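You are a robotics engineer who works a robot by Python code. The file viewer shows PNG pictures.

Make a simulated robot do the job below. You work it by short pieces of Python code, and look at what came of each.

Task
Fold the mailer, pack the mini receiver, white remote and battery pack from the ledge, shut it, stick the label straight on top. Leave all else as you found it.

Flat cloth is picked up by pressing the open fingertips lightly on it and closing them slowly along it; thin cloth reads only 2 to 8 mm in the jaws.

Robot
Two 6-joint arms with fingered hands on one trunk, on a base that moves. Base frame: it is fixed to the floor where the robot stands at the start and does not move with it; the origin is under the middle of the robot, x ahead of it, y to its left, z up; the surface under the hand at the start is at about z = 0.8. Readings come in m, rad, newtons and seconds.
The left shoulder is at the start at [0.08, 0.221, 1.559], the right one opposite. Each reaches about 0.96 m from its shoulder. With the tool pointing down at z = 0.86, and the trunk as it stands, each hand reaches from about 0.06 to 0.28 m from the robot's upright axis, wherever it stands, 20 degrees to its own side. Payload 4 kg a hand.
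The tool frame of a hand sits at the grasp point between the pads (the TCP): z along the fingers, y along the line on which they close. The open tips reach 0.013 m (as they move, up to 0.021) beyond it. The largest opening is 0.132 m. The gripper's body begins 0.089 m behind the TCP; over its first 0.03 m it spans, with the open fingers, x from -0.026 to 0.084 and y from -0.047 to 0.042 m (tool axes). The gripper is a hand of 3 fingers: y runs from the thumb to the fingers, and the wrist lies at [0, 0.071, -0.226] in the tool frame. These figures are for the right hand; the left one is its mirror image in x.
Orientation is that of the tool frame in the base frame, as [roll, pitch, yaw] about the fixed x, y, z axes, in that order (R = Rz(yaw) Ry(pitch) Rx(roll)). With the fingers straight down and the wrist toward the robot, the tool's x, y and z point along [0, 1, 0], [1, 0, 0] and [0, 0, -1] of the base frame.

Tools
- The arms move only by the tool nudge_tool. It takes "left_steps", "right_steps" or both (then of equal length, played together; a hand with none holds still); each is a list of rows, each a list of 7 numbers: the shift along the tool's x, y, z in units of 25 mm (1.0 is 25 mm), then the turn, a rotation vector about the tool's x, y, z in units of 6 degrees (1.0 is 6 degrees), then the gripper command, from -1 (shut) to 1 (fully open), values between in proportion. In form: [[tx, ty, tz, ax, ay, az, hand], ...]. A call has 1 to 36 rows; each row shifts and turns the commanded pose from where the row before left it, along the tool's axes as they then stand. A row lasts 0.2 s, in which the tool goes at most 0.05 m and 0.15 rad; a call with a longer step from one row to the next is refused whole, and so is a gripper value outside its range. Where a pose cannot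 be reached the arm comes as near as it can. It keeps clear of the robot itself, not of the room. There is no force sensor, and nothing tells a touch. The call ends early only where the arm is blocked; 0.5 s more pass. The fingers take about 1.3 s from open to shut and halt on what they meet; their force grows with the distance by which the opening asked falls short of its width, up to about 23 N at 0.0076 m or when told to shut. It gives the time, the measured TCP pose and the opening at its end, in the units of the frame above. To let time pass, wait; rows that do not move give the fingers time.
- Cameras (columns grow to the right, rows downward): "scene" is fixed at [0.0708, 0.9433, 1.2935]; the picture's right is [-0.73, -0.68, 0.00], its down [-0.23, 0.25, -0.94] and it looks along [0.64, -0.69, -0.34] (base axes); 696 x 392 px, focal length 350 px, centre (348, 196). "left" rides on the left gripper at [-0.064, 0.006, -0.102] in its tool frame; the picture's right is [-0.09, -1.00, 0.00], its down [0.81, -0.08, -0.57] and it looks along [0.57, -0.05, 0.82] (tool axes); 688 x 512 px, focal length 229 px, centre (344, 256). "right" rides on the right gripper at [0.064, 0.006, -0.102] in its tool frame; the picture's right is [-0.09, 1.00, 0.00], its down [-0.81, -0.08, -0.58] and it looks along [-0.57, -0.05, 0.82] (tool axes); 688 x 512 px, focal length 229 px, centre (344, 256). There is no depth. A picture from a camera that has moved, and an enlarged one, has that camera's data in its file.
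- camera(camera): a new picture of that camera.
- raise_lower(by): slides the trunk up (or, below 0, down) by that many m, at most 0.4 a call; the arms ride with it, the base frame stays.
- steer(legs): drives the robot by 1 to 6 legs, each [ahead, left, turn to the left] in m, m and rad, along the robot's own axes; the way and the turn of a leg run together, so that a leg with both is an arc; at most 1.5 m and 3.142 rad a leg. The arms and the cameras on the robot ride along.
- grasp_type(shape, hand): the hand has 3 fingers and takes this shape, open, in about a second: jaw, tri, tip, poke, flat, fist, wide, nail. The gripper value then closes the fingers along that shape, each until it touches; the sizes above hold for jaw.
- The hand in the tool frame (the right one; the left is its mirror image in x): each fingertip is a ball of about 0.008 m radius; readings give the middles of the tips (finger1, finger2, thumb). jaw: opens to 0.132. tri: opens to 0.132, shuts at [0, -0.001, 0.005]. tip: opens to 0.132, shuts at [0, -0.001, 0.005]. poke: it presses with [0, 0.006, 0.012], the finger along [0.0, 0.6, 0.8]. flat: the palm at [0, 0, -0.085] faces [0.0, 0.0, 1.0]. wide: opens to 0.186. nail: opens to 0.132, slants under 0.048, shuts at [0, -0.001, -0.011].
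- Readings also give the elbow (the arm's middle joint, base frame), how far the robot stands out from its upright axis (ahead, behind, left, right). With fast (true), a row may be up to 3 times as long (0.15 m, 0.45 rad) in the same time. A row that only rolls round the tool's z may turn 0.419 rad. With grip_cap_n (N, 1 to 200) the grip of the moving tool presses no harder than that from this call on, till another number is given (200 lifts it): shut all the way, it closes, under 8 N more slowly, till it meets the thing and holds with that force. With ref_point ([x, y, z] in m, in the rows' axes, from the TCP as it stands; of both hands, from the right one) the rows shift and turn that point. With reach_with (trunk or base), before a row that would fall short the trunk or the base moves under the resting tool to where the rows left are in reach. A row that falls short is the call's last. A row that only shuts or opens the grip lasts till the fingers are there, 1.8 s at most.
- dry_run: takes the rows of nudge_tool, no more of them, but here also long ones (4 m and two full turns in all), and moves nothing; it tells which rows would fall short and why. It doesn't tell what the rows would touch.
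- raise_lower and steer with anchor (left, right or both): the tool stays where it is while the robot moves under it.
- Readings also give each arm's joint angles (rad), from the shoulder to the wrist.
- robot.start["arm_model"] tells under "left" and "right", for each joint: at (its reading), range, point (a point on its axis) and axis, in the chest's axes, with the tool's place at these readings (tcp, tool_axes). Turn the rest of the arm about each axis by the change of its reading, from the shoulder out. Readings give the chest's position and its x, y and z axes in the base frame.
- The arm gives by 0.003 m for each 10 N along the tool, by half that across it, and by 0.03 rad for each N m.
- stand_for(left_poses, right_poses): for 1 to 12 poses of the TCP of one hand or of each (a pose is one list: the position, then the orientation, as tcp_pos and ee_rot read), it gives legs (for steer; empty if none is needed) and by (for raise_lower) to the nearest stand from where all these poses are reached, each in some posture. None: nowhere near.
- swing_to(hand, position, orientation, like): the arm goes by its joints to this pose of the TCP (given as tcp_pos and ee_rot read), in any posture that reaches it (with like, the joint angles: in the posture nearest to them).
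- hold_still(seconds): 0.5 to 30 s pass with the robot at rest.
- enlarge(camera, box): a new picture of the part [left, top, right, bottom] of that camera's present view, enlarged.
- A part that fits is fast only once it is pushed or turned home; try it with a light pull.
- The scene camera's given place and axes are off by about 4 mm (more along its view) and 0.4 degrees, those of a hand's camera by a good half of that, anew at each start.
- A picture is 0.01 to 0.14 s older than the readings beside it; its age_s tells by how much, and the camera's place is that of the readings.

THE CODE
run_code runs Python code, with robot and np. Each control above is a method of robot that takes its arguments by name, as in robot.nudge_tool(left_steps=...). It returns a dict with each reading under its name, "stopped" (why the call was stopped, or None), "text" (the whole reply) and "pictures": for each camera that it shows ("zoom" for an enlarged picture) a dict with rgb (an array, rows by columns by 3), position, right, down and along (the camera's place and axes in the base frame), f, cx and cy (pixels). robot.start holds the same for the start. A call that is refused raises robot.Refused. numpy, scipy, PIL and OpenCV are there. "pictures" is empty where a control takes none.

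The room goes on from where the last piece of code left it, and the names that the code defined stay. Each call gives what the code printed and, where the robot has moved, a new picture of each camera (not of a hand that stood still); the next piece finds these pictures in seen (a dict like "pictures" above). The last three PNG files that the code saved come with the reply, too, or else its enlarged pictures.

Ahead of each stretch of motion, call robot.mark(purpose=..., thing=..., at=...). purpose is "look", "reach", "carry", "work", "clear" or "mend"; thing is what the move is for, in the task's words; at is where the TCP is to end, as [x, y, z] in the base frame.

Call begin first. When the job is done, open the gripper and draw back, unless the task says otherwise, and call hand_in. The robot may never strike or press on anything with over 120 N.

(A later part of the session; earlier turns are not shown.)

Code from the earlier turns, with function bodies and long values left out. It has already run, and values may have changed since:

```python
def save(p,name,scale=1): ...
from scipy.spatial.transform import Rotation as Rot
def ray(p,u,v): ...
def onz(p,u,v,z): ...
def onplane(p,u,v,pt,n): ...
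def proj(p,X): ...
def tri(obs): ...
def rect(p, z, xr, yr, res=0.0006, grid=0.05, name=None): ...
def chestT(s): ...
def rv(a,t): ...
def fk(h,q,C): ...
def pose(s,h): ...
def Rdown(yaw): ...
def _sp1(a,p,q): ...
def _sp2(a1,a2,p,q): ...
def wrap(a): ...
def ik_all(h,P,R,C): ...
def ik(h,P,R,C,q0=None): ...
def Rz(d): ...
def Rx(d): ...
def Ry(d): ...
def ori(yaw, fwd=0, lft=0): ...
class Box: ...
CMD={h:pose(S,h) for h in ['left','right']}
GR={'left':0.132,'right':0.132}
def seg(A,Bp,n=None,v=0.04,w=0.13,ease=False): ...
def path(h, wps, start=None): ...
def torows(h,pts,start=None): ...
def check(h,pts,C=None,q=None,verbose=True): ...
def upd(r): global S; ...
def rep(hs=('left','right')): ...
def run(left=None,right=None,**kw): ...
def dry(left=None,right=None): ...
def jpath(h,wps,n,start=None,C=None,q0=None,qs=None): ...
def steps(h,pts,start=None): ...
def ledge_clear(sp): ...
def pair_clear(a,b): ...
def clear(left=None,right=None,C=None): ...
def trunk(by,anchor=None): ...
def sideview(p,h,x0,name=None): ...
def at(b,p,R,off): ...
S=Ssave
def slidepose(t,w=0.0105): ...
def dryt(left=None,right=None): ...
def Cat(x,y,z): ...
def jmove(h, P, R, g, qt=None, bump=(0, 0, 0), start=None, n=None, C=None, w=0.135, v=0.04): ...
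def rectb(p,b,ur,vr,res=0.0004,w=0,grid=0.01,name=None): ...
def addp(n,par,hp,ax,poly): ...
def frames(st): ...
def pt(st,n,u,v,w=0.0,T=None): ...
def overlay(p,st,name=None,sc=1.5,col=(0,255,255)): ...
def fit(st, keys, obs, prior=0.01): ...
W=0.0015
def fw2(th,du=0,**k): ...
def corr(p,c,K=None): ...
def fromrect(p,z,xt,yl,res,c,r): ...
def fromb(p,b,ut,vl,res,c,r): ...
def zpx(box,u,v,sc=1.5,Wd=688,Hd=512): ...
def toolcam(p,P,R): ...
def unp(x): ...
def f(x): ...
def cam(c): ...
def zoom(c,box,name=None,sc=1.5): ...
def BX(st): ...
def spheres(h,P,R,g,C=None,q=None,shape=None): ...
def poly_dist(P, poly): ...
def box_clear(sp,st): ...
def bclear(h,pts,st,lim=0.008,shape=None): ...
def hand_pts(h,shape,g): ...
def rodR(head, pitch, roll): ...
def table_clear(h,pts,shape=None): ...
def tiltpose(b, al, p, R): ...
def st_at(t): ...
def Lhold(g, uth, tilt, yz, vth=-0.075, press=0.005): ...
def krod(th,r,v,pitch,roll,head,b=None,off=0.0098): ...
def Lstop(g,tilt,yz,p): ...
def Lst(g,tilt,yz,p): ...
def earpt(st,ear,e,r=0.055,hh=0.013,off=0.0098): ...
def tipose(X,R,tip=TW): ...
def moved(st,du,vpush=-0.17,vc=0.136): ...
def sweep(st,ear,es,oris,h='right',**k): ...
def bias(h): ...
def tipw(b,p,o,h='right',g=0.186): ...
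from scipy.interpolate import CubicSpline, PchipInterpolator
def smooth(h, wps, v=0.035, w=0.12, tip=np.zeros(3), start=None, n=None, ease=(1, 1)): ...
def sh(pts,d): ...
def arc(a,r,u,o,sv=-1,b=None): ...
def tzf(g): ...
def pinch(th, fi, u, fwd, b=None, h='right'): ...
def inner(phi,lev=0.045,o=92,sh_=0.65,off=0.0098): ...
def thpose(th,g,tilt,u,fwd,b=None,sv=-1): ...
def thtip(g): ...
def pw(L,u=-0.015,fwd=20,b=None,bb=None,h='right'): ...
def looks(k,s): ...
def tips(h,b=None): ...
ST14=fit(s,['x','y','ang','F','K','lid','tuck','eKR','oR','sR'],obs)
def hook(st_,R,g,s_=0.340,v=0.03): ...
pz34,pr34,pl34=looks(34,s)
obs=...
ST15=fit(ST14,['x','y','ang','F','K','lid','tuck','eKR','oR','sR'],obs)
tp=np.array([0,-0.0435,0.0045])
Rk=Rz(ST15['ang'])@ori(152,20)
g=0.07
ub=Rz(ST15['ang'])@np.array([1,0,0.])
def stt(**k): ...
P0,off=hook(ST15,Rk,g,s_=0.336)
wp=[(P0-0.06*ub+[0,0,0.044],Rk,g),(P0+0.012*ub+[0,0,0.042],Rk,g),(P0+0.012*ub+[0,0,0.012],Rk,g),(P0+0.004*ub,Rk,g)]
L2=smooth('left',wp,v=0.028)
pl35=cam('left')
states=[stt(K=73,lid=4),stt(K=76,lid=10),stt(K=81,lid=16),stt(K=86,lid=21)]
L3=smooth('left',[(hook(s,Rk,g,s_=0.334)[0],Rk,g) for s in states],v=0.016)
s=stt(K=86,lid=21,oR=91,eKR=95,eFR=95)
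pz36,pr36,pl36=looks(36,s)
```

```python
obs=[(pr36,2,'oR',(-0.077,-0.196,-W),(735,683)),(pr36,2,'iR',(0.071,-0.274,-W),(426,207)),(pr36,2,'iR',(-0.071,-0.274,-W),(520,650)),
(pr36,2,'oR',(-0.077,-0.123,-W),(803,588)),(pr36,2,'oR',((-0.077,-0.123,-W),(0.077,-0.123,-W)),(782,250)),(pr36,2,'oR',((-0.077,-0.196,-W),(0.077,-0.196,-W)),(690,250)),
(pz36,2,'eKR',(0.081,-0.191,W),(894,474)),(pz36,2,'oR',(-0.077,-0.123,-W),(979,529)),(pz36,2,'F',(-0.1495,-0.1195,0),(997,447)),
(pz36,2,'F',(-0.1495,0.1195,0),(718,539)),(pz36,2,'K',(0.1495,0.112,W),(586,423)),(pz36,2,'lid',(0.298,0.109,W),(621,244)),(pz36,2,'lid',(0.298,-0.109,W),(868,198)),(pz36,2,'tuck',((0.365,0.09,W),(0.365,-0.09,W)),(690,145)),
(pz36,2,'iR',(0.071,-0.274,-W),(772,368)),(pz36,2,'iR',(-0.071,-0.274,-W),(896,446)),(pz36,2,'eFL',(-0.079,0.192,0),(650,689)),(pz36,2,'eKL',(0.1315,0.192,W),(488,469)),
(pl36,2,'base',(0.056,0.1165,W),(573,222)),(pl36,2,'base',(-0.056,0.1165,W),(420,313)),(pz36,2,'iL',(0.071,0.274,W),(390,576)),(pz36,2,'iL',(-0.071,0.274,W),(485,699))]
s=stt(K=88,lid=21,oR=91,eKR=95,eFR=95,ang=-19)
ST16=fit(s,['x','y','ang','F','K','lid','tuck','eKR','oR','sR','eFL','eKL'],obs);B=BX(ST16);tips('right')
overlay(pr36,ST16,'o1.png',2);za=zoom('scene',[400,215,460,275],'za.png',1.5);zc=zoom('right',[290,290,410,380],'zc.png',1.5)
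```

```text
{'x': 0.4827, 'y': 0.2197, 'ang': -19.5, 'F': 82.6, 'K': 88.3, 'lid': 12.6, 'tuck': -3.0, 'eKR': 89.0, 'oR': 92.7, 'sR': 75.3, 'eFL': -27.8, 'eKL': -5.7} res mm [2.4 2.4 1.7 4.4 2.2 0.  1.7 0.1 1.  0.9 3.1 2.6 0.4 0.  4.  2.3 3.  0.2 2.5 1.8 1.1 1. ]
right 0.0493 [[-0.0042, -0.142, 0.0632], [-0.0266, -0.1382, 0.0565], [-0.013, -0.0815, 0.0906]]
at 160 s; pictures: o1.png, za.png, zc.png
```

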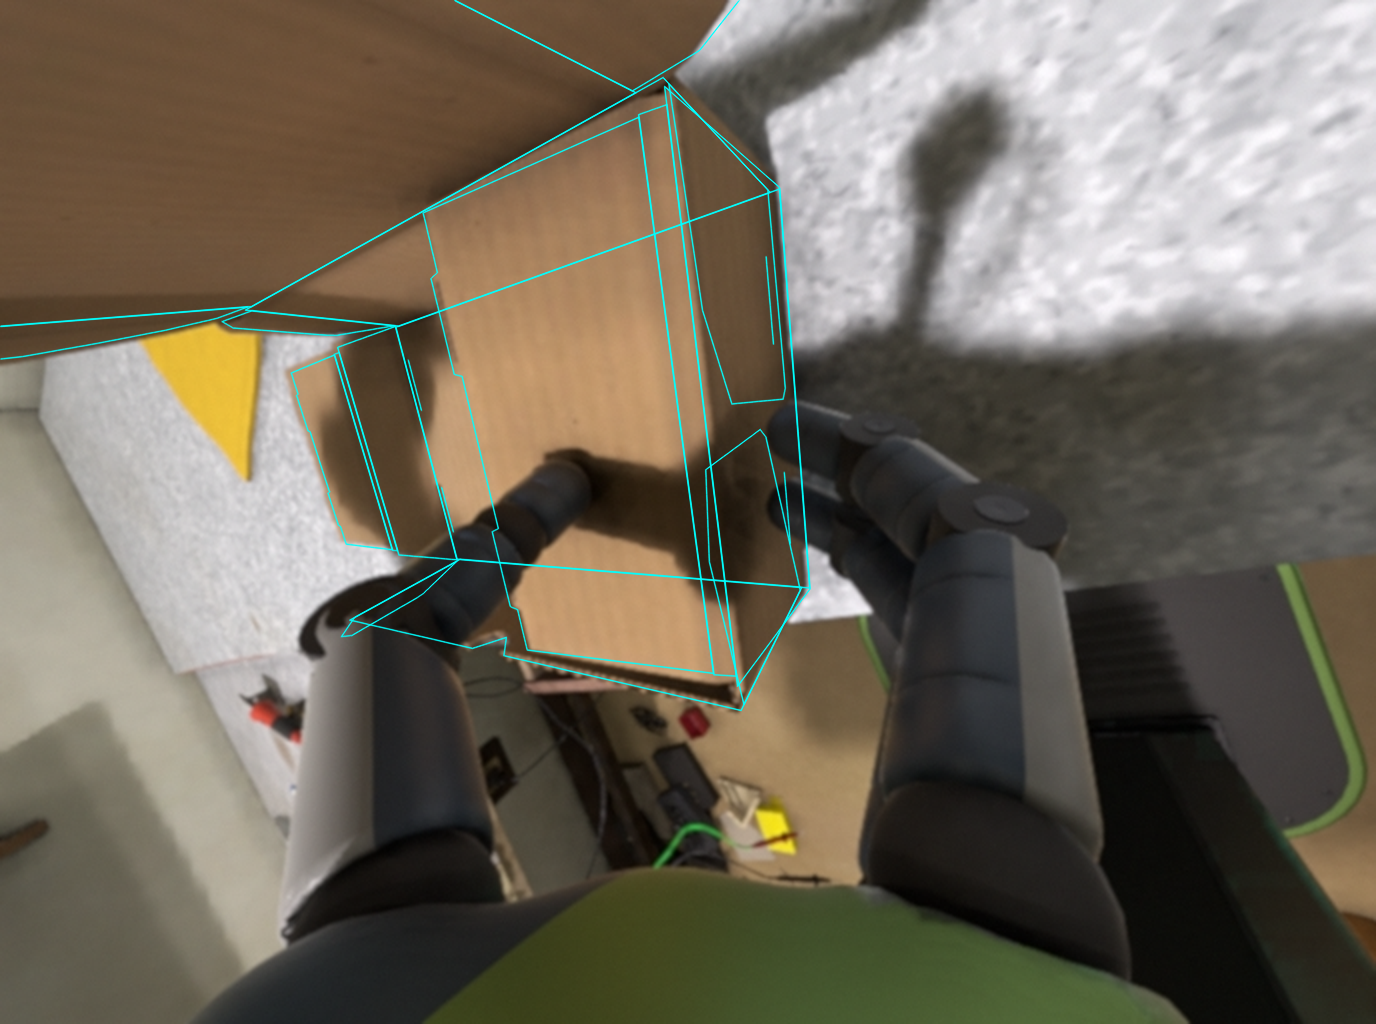

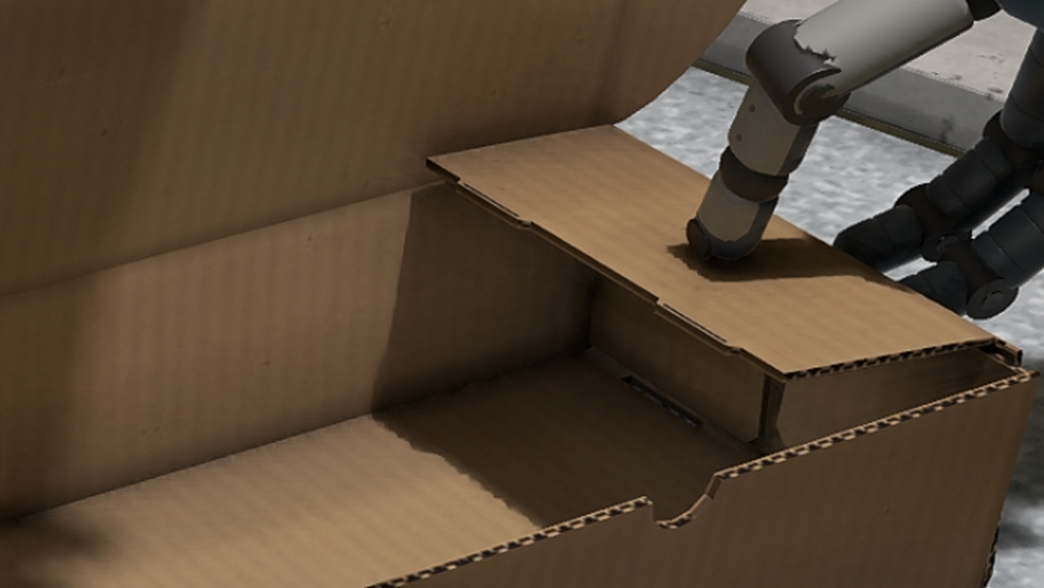

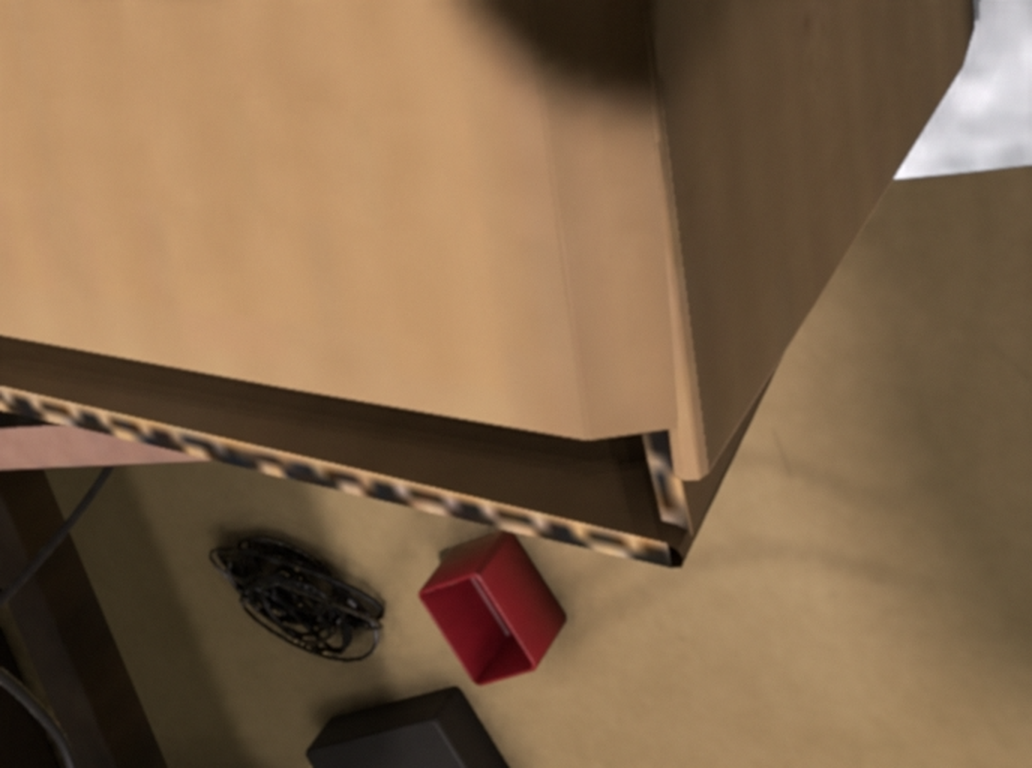

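```python
bR=np.array([0.0015,-0.0005,0.005])
def rowsfrom(L,n,h='right',bb=None,b=None):
    # L: rows of (thumb v,w, finger v,w, fwd,u); first = present; resampled in n rows
    L=np.array(L,float);t=np.r_[0,np.cumsum(np.maximum(np.linalg.norm(np.diff(L[:,:2],axis=0),axis=1),np.linalg.norm(np.diff(L[:,2:4],axis=0),axis=1)))];f=PchipInterpolator(t/t[-1],L)
    out=pw([(r[:2],r[2:4],r[4],r[5]) for r in f(np.linspace(0,1,n+1)[1:])],b=b,bb=bb,h=h);g0=GR[h];res=[]
    for i,(P,R,g) in enumerate(out):
        if abs(g-g0)>=0.0032 and (i==n-1 or abs(out[-1][2]-g)>=0.0032 or abs(out[-1][2]-g)<0.0008): g0=g
        res.append((P,R,g0))
    return res
L=[(-0.0815,0.0906,-0.140,0.060,20,-0.013),(-0.079,0.082,-0.1355,0.054,20,-0.013),(-0.0756,0.0715,-0.134,0.052,20,-0.013),(-0.0753,0.060,-0.1332,0.052,20,-0.013),(-0.0778,0.0495,-0.1328,0.052,20,-0.013)]
R10=rowsfrom(L,10);print([round(p[2],4) for p in R10]);check('right',R10)
print([round(np.degrees(Rot.from_matrix(a[1].T@b[1]).magnitude()),1) for a,b in zip([CMD['right']]+R10,R10)])
s=dict(ST16);s.update(oR=90,sR=90,iR=44,eFR=90);bclear('right',sh(R10[-1:],bR),s,lim=0.02);clear(None,R10)
robot.mark(purpose='work',thing='mailer: fold the right inner wall down',at=R10[-1][0].tolist())
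run(None,R10)
pz37,pr37,pl37=looks(37,s);tips('right')
```

```text
[np.float64(0.048), np.float64(0.048), np.float64(0.048), np.float64(0.048), np.float64(0.0442), np.float64(0.0442), np.float64(0.0442), np.float64(0.0442), np.float64(0.0442), np.float64(0.0381)]
right rows 10 min margin 0.55 at 9 max dq 0.13 q end [-0.68  0.05  0.    1.85  0.1  -1.19  2.46]
[np.float64(2.6), np.float64(1.1), np.float64(2.6), np.float64(3.1), np.float64(3.5), np.float64(3.8), np.float64(4.0), np.float64(4.0), np.float64(4.1), np.float64(4.2)]
right near: {'eFR': '4mm row0 sph16', 'eKR': '4mm row0 sph7', 'oR': '0mm row0 sph7', 'sR': '6mm row0 sph8', 'iR': '1mm row0 sph25'}
clear ledgeL,ledgeR,pair,zL,zR [0.186 0.281 0.118 0.919 0.808] at [0 9 9 0 6]
right P [0.4344 0.1263 0.8298] err mm [1.9 0.3 2.8] rot deg [ 0.2  0.2 -0.1] w 0.0405
right 0.0405 [[-0.0023, -0.1313, 0.0535], [-0.0248, -0.1315, 0.0447], [-0.0132, -0.0758, 0.0487]]
at 162 s; pictures: scene, right, z37.png, r37.png, l37.png
```

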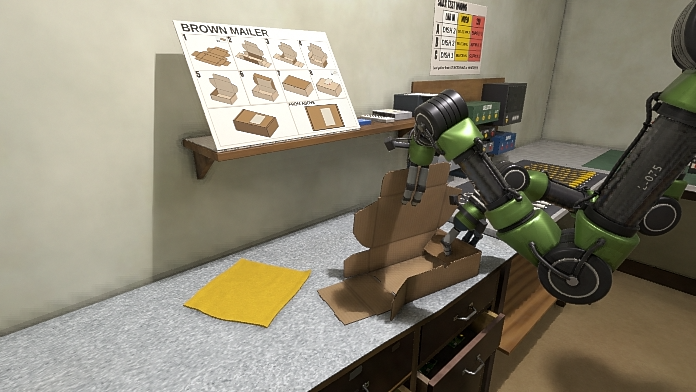

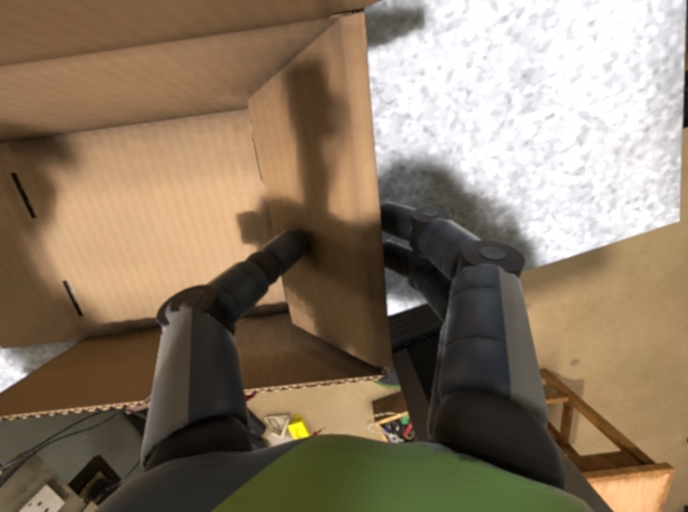

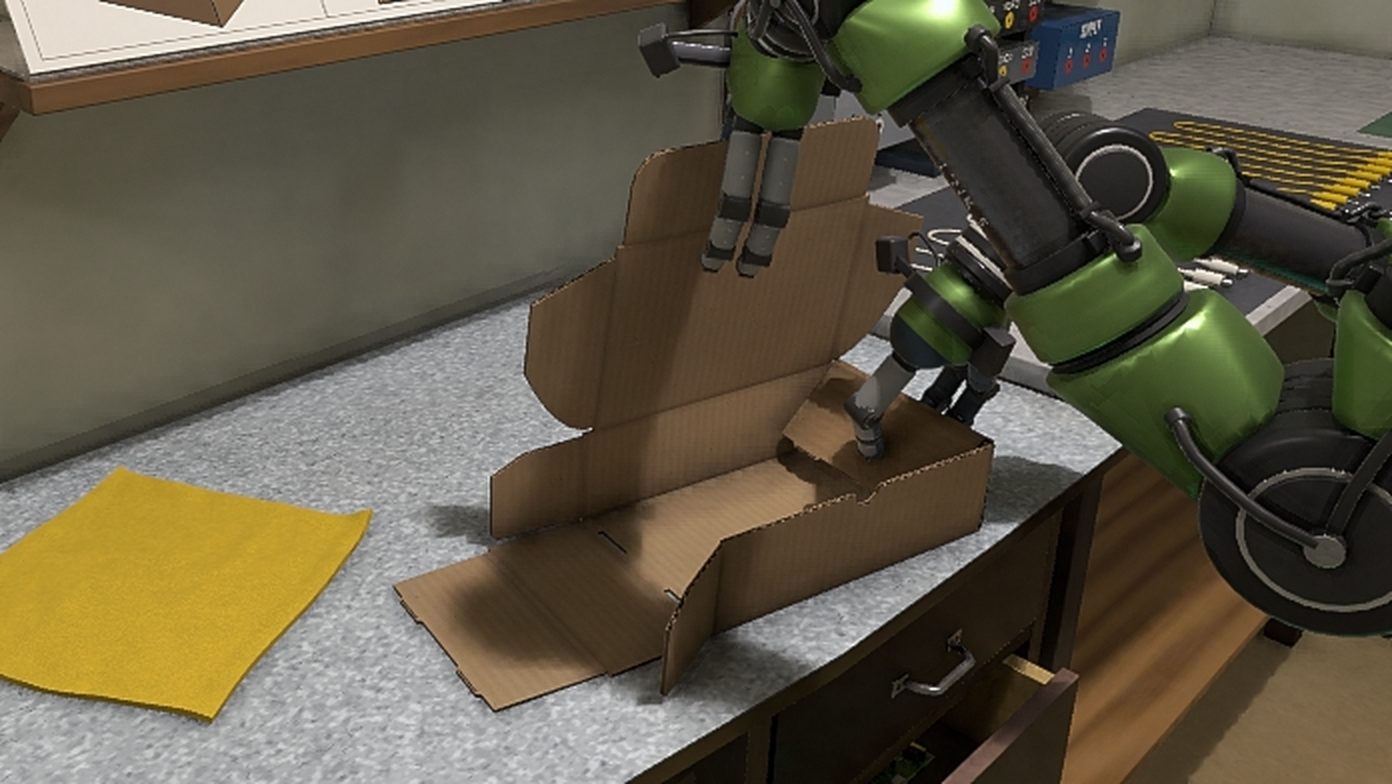

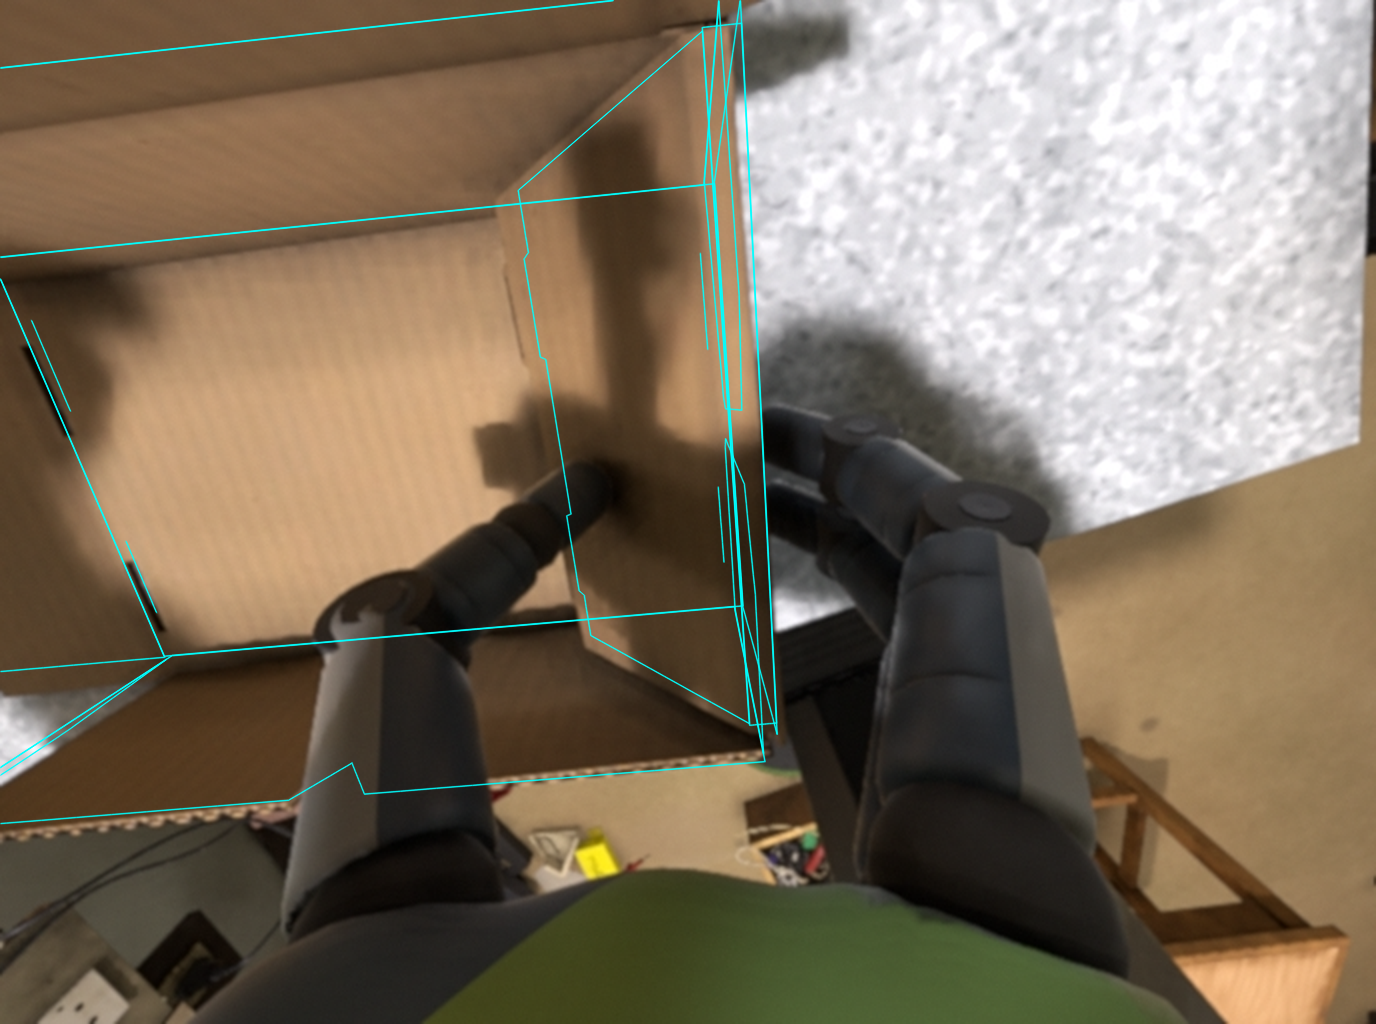

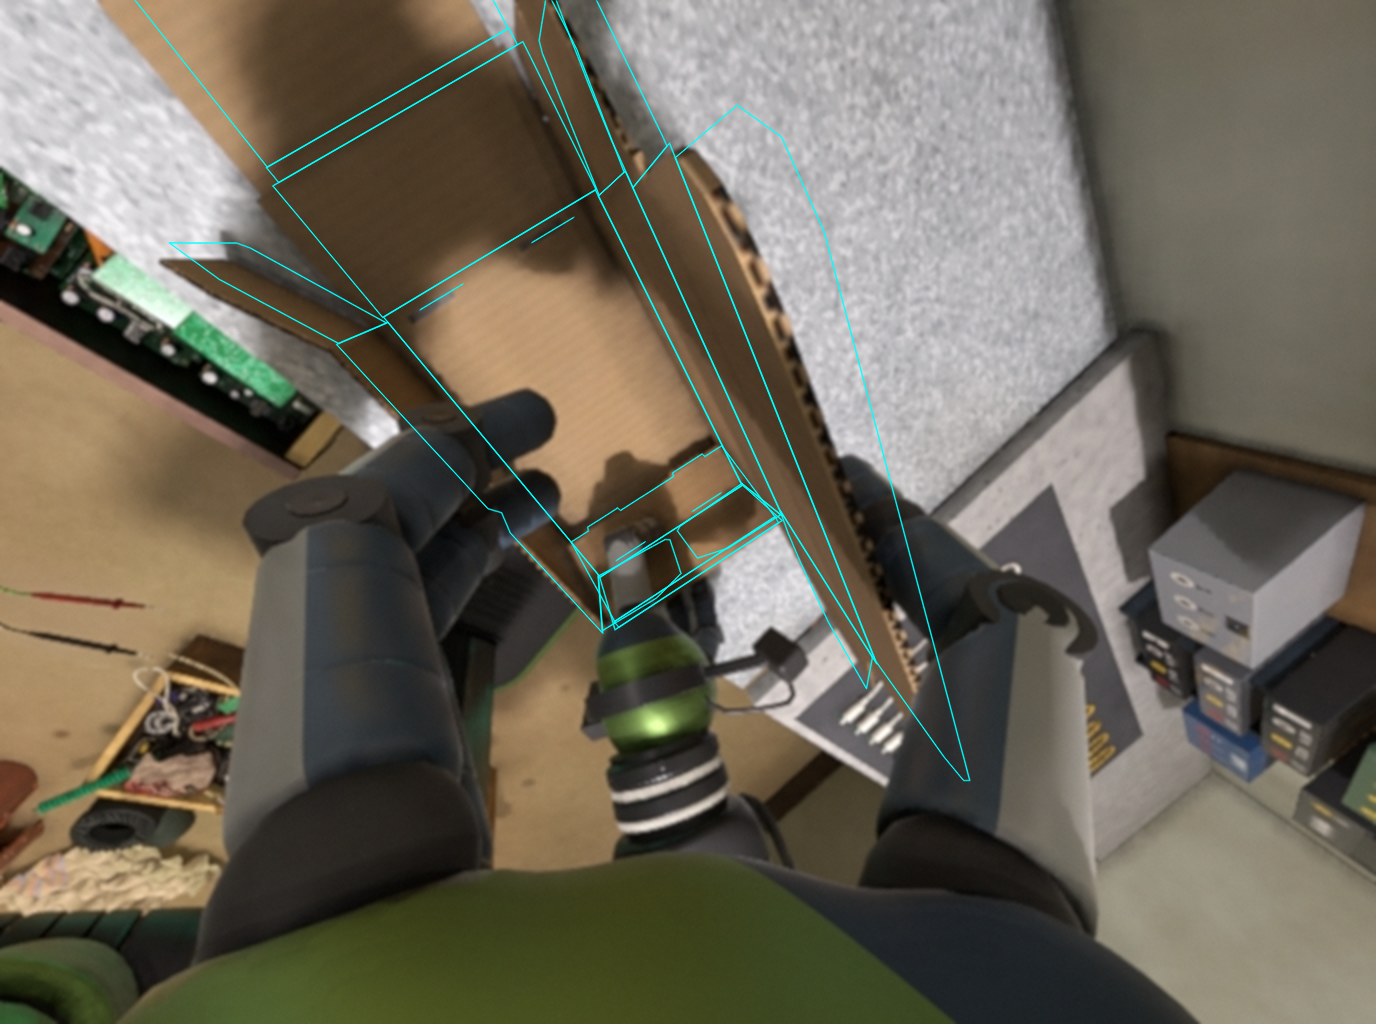

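```python
obs=[(pr37,2,'iR',(0.071,-0.274,-W),(495,203)),(pr37,2,'iR',(-0.071,-0.274,-W),(585,648)),
(pr37,2,'oR',((-0.077,-0.196,-W),(0.077,-0.196,-W)),(735,100)),(pr37,2,'oR',((-0.077,-0.196,-W),(0.077,-0.196,-W)),(777,680)),
(pr37,2,'base',(0.056,0.1165,W),(28,347)),(pr37,2,'base',(-0.056,0.1165,W),(162,630)),(pr37,2,'base',((0.075,0.1,W),(0.075,-0.1,W)),(420,224)),
(pr37,2,'F',((-0.1495,-0.1,0),(-0.1495,0.1,0)),(700,762)),(pr37,2,'F',((-0.1495,-0.1,0),(-0.1495,0.1,0)),(100,829)),
(pz37,2,'oR',(-0.077,-0.123,-W),(982,527)),(pz37,2,'F',(-0.1495,-0.1195,0),(993,443)),
(pz37,2,'F',(-0.1495,0.1195,0),(722,542)),(pz37,2,'K',(0.1495,0.112,W),(593,430)),(pz37,2,'lid',(0.298,0.109,W),(623,246)),(pz37,2,'lid',(0.298,-0.109,W),(866,196)),(pz37,2,'tuck',((0.365,0.09,W),(0.365,-0.09,W)),(690,145)),
(pl37,2,'tuck',((0.365,0.09,0),(0.365,-0.09,0)),(790,345)),
(pl37,2,'base',(0.056,0.1165,W),(563,223)),(pl37,2,'base',(-0.056,0.1165,W),(412,320)),(pz37,2,'iL',(0.071,0.274,W),(393,585)),(pz37,2,'iL',(-0.071,0.274,W),(496,710))]
ST17=fit(s,['x','y','ang','F','K','lid','tuck','oR','iR'],obs);B=BX(ST17);tips('right')
overlay(pr37,ST17,'o1.png',2);za=zoom('right',[300,0,420,90],'za.png',1.5);zc=zoom('right',[300,310,420,400],'zc.png',1.5)
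```

```text
{'x': 0.4787, 'y': 0.2215, 'ang': -17.8, 'F': 85.7, 'K': 90.1, 'lid': 9.2, 'tuck': 1.8, 'oR': 91.3, 'iR': 41.1} res mm [0.8 0.9 0.5 0.6 2.2 1.4 1.6 0.4 1.2 1.4 1.4 1.3 1.2 2.3 1.2 2.5 1.4 1.5 0.9 1.2 0.2]
right 0.0405 [[-0.0018, -0.1316, 0.0535], [-0.0243, -0.1312, 0.0447], [-0.011, -0.0759, 0.0487]]
at 162 s; pictures: o1.png, za.png, zc.png
```

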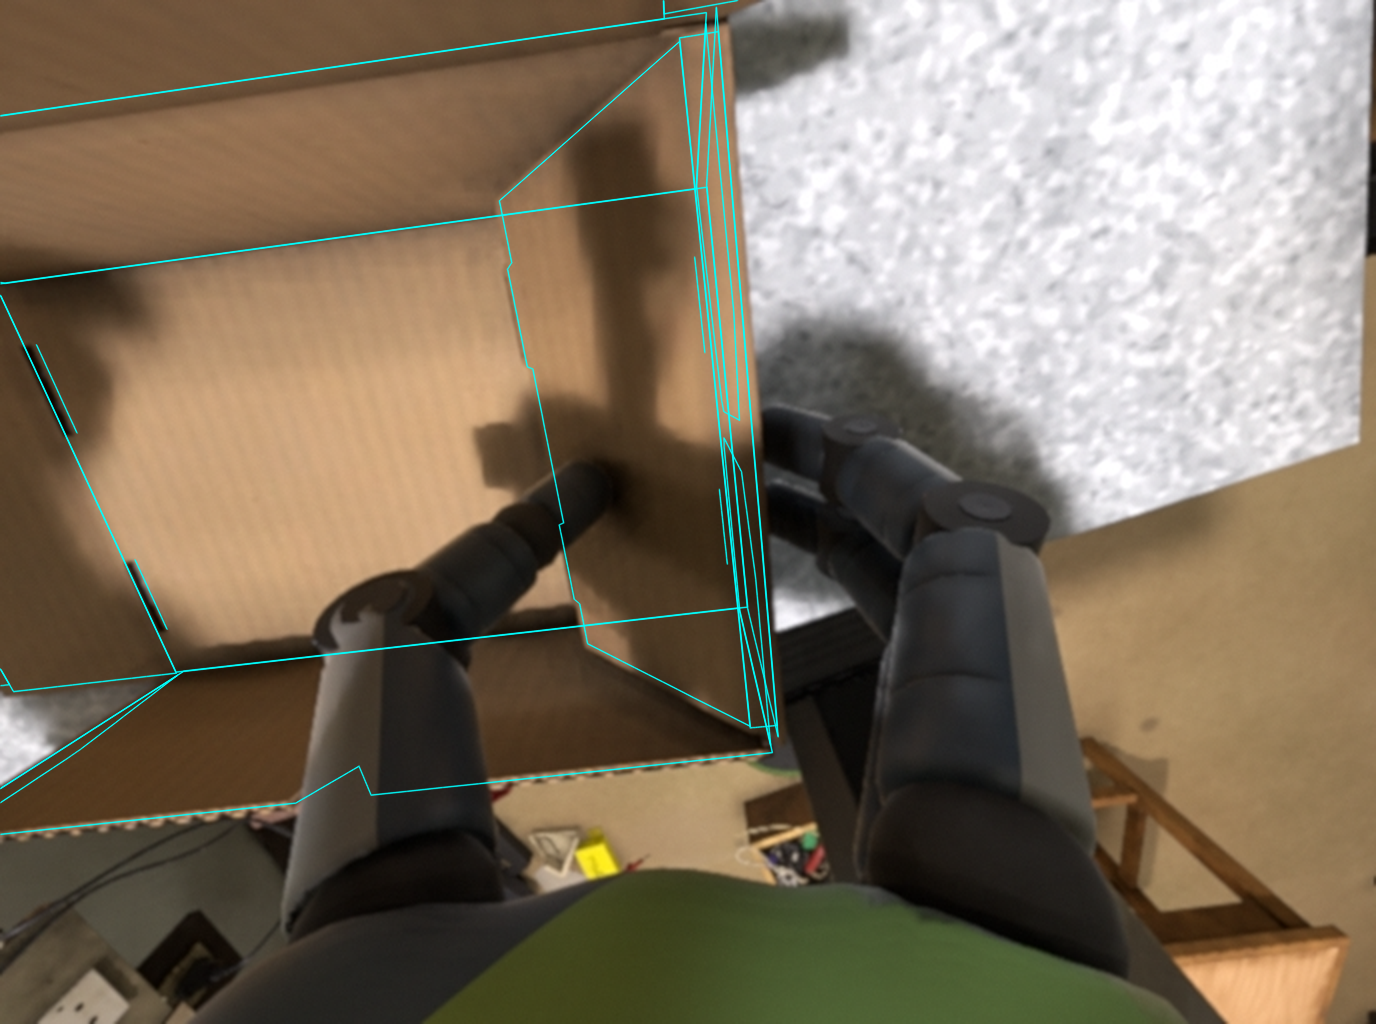

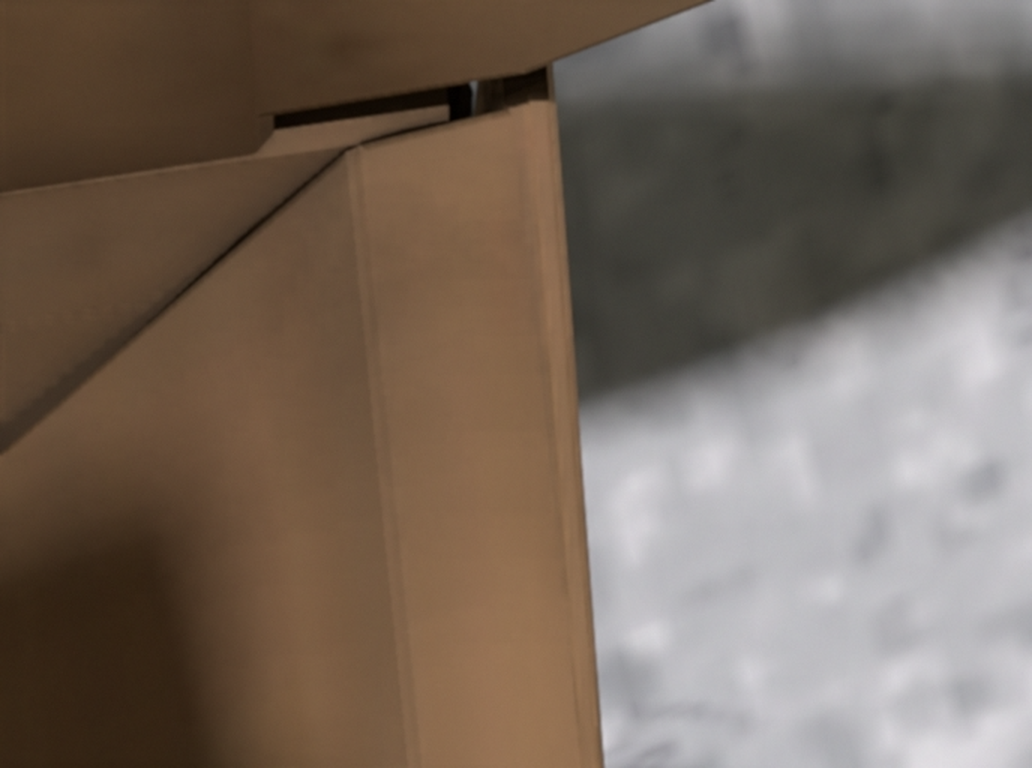

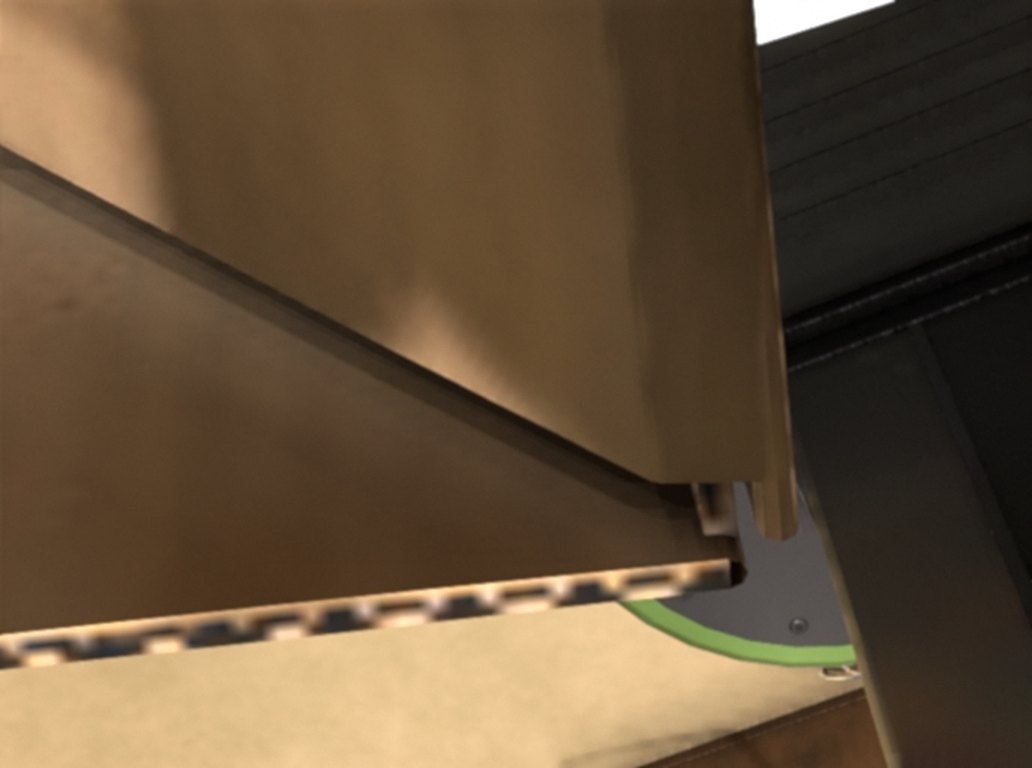

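```python
bR=np.array([0.0019,0.0003,0.0028])
L=[(-0.0759,0.0487,-0.1314,0.049,20,-0.012),(-0.0835,0.039,-0.1316,0.051,19,-0.010),(-0.094,0.034,-0.1316,0.047,17,-0.007),(-0.1062,0.032,-0.1316,0.041,15,-0.005)]
R11=rowsfrom(L,9);print([round(p[2],4) for p in R11]);check('right',R11)
P,R,g=R11[-1];R11+=[(P,R,0.003),(P,R,0.003)]
print([round(np.degrees(Rot.from_matrix(a[1].T@b[1]).magnitude()),1) for a,b in zip([CMD['right']]+R11,R11)])
s=dict(ST17);s.update(oR=90,sR=90,iR=90,eFR=90);bclear('right',sh(R11[8:9],bR),s,lim=0.02);clear(None,R11)
d=dryt(None,R11);print(d)
if 'short' not in d:
    robot.mark(purpose='work',thing='mailer: press right inner wall out against the ears',at=R11[-1][0].tolist())
    r=run(None,R11);print(r['text'][:400])
    pz38,pr38,pl38=looks(38,s);tips('right')
```

```text
[np.float64(0.0381), np.float64(0.0349), np.float64(0.0349), np.float64(0.0299), np.float64(0.0264), np.float64(0.0225), np.float64(0.0186), np.float64(0.0144), np.float64(0.0099)]
right rows 9 min margin 0.55 at 4 max dq 0.07 q end [-0.7   0.2   0.    1.67  0.03 -1.45  2.45]
[np.float64(3.5), np.float64(4.5), np.float64(3.7), np.float64(2.8), np.float64(1.8), np.float64(1.2), np.float64(1.0), np.float64(0.7), np.float64(0.9), np.float64(0.0), np.float64(0.0)]
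right near: {'base': '20mm row0 sph33', 'lid': '9mm row0 sph4', 'eFR': '4mm row0 sph25', 'eKR': '1mm row0 sph7', 'oR': '-2mm row0 sph7', 'sR': '4mm row0 sph9', 'iR': '0mm row0 sph25'}
clear ledgeL,ledgeR,pair,zL,zR [0.186 0.271 0.097 0.918 0.794] at [0 8 6 0 8]
every row is in reach
right P [0.4383 0.1153 0.8222] err mm [3.2 4.1 7.4] rot deg [ 0.8 -0.4 -0.3] w 0.0259
clock: 165.1
left_tcp_pos: [0.5097, 0.2605, 1.0179]
left_ee_rot: [-2.829, 0.166, -2.436]
left_gripper_width: 0.069
left_shape: jaw
left_fingertips: [[-0.0117, 0.0428, 0.0057], [0.0117, 0.0437, 0.005], [0.0001, -0.0439, 0.0045]]
left_joint angles: [0.154, 0.183, 0.0, 2.238, 0.742, -1.623, 2.396]
left_elbow: [0.1421, 0.304, 0.9766]
right_tcp_pos: [0.4383, 0.1153, 0.8222]
right_ee_rot: [2.806, -0.25,
right 0.0259 [[0.0065, -0.1297, 0.0508], [-0.0163, -0.1312, 0.044], [-0.0063, -0.0989, 0.0397]]
at 165 s; pictures: scene, right, z38.png, r38.png, l38.png
```

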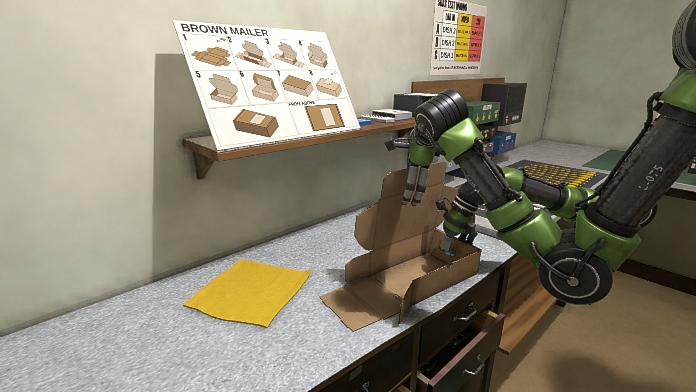

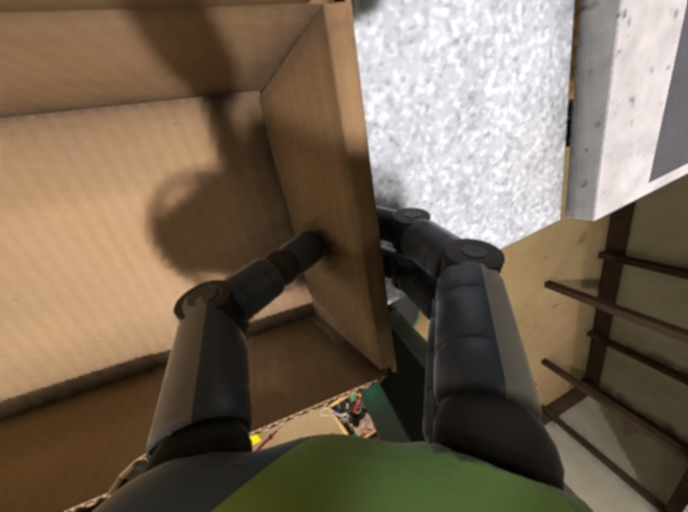

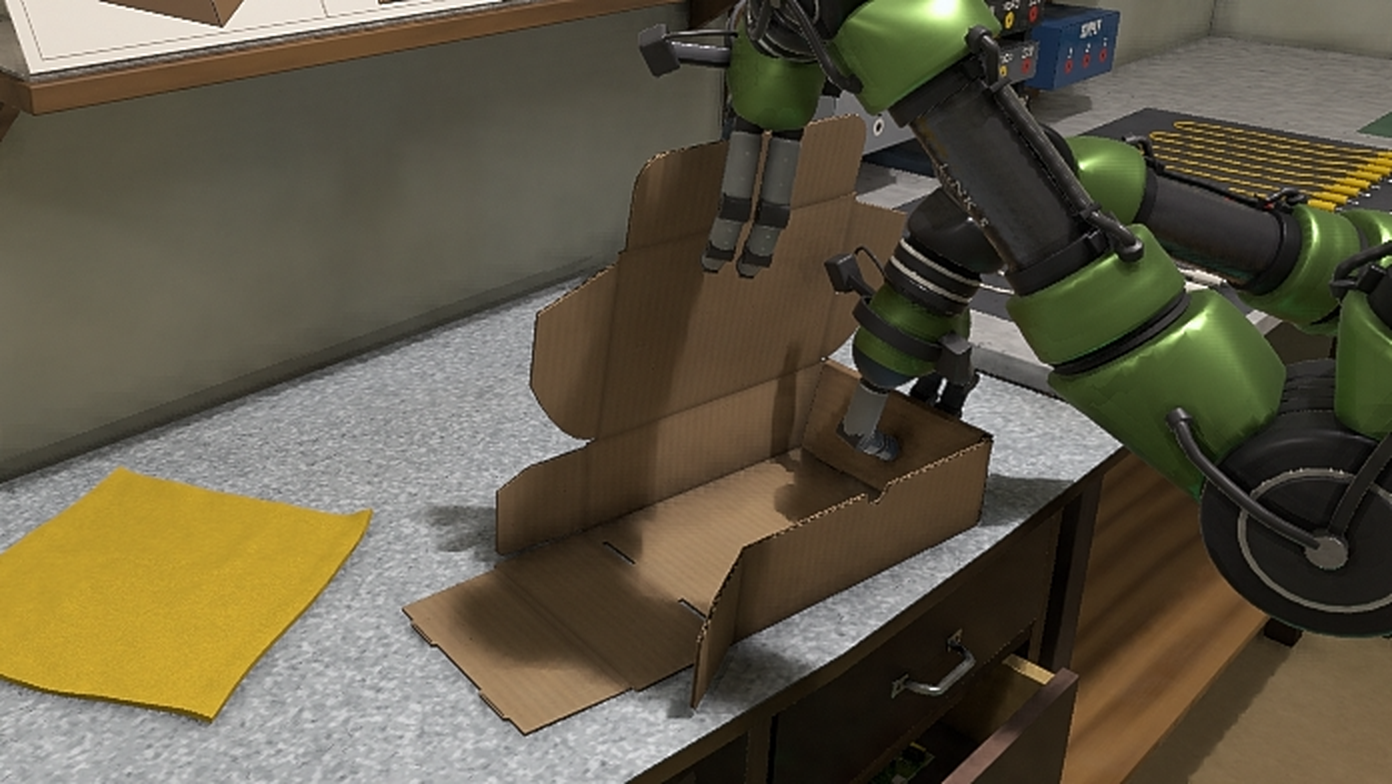

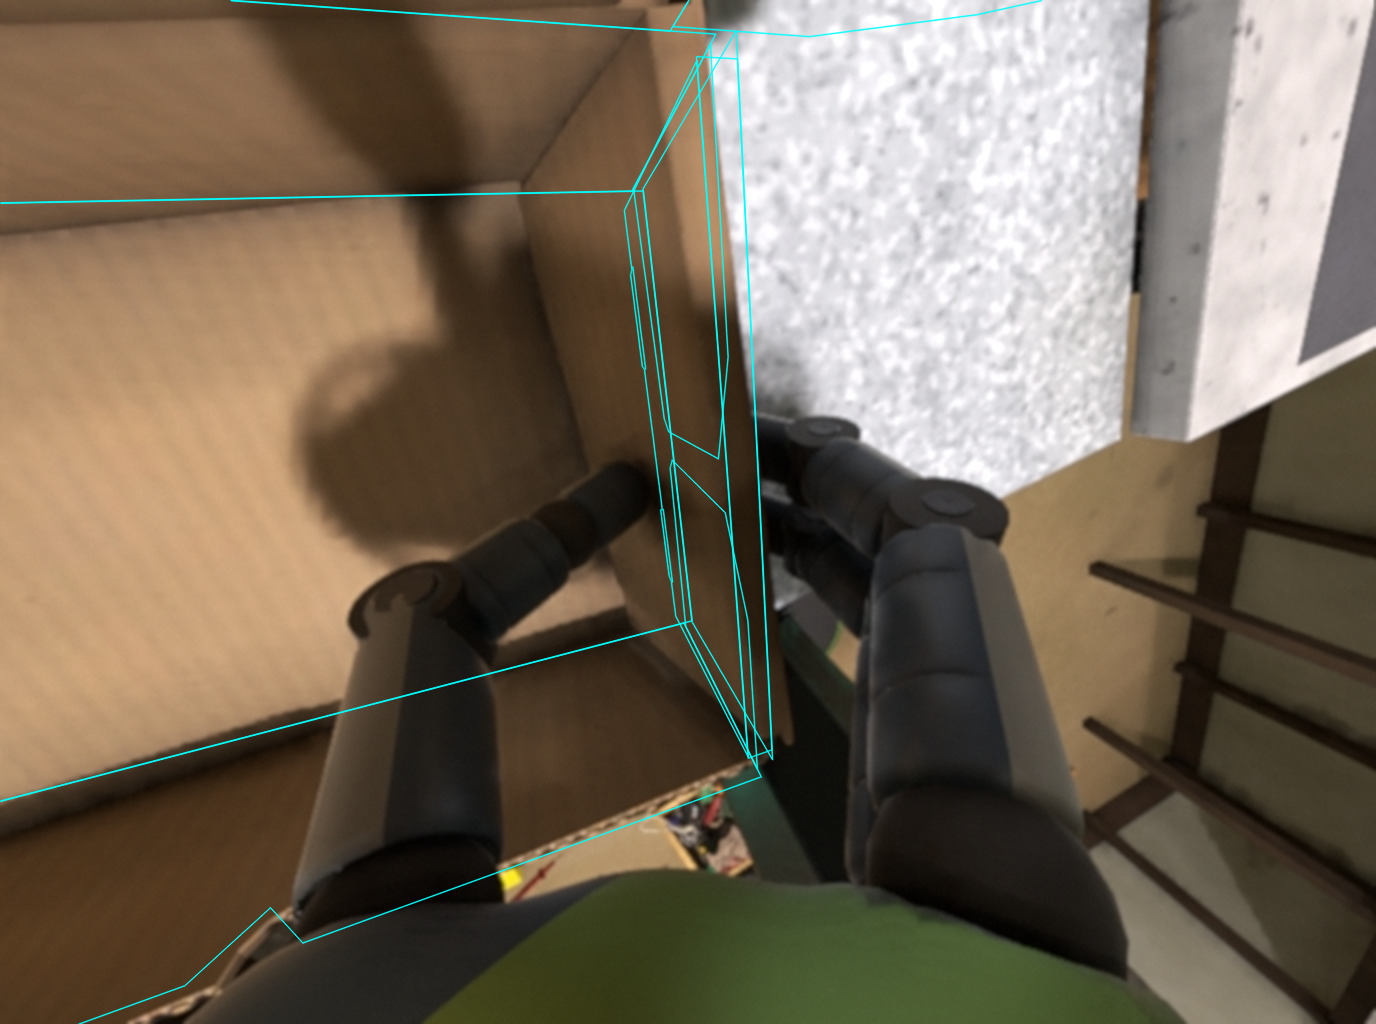

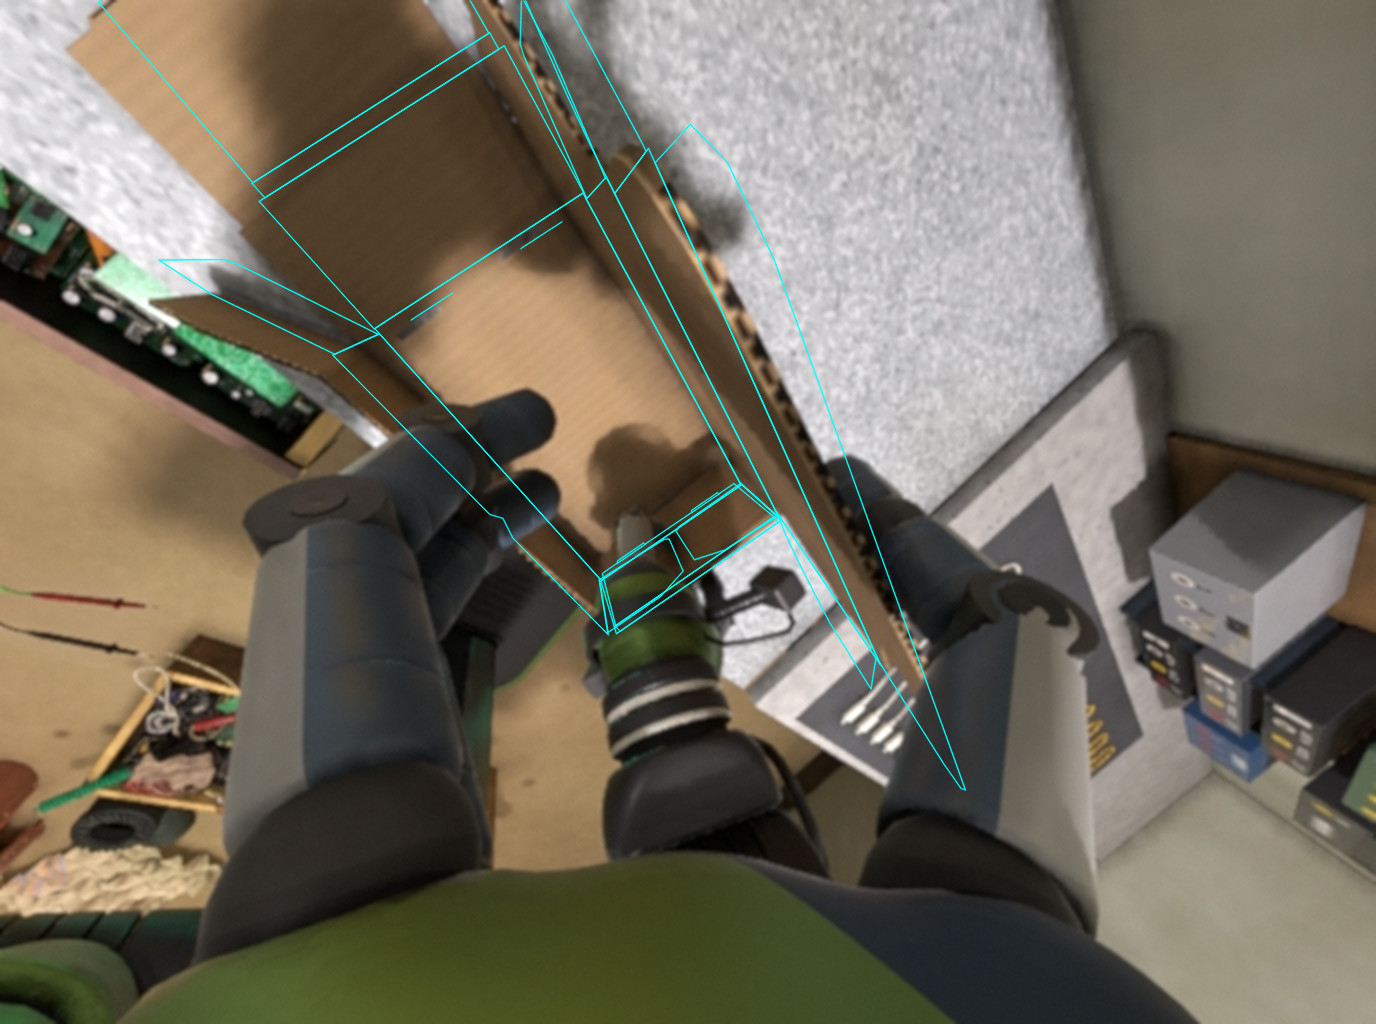

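```python
obs=[(pr38,2,'iR',(0.071,-0.274,-W),(519,185)),(pr38,2,'iR',(-0.071,-0.274,-W),(626,606)),
(pr38,2,'oR',((-0.077,-0.196,-W),(0.077,-0.196,-W)),(707,50)),(pr38,2,'oR',(-0.077,-0.196,-W),(792,743)),(pr38,2,'iR',(0.073,-0.203,-W),(645,10)),
(pr38,2,'base',((0.075,0.1,W),(0.075,-0.1,W)),(20,233)),(pr38,2,'base',((0.075,0.1,W),(0.075,-0.1,W)),(490,183)),
(pr38,2,'F',((-0.1495,-0.1,0),(-0.1495,0.1,0)),(700,789)),(pr38,2,'F',((-0.1495,-0.1,0),(-0.1495,0.1,0)),(520,864)),
(pz38,2,'oR',(-0.077,-0.123,-W),(979,524)),(pz38,2,'F',(-0.1495,-0.1195,0),(988,438)),
(pz38,2,'F',(-0.1495,0.1195,0),(743,549)),(pz38,2,'K',(0.1495,0.112,W),(594,440)),(pz38,2,'lid',(0.298,0.109,W),(625,252)),(pz38,2,'lid',(0.298,-0.109,W),(856,194)),
(pl38,2,'tuck',((0.365,0.09,0),(0.365,-0.09,0)),(760,352)),(pz38,2,'base',(0.056,0.1165,W),(605,542)),(pz38,2,'base',(-0.025,0.1165,W),(681,600)),
(pl38,2,'iL',(-0.071,0.274,W),(67,49)),(pz38,2,'iL',(0.071,0.274,W),(402,610)),(pz38,2,'iL',(-0.071,0.274,W),(525,734))]
s=dict(ST17);s.update(oR=86,sR=90,iR=78,ang=-13)
ST18=fit(s,['x','y','ang','F','K','lid','tuck','oR','sR','iR'],obs);B=BX(ST18);tips('right');print(S['right_fingertips'])
overlay(pr38,ST18,'o1.png',2);za=zoom('right',[220,0,400,135],'za.png',1.5);zc=zoom('right',[280,280,420,390],'zc.png',1.5)
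```

```text
{'x': 0.4767, 'y': 0.2235, 'ang': -13.1, 'F': 85.6, 'K': 90.1, 'lid': 9.0, 'tuck': 0.0, 'oR': 90.4, 'sR': 144.3, 'iR': 16.5} res mm [2.3 3.4 0.9 2.9 1.6 0.6 0.7 1.3 1.  1.8 2.  1.1 1.  2.3 2.7 0.  0.4 1.5 1.4 1.7 1. ]
right 0.0259 [[-0.0017, -0.1313, 0.0508], [-0.0245, -0.1309, 0.044], [-0.0119, -0.0996, 0.0397]]
[[0.0123, 0.0171, 0.0032], [-0.0115, 0.0165, 0.004], [-0.0004, -0.0155, 0.0005]]
at 165 s; pictures: o1.png, za.png, zc.png
```

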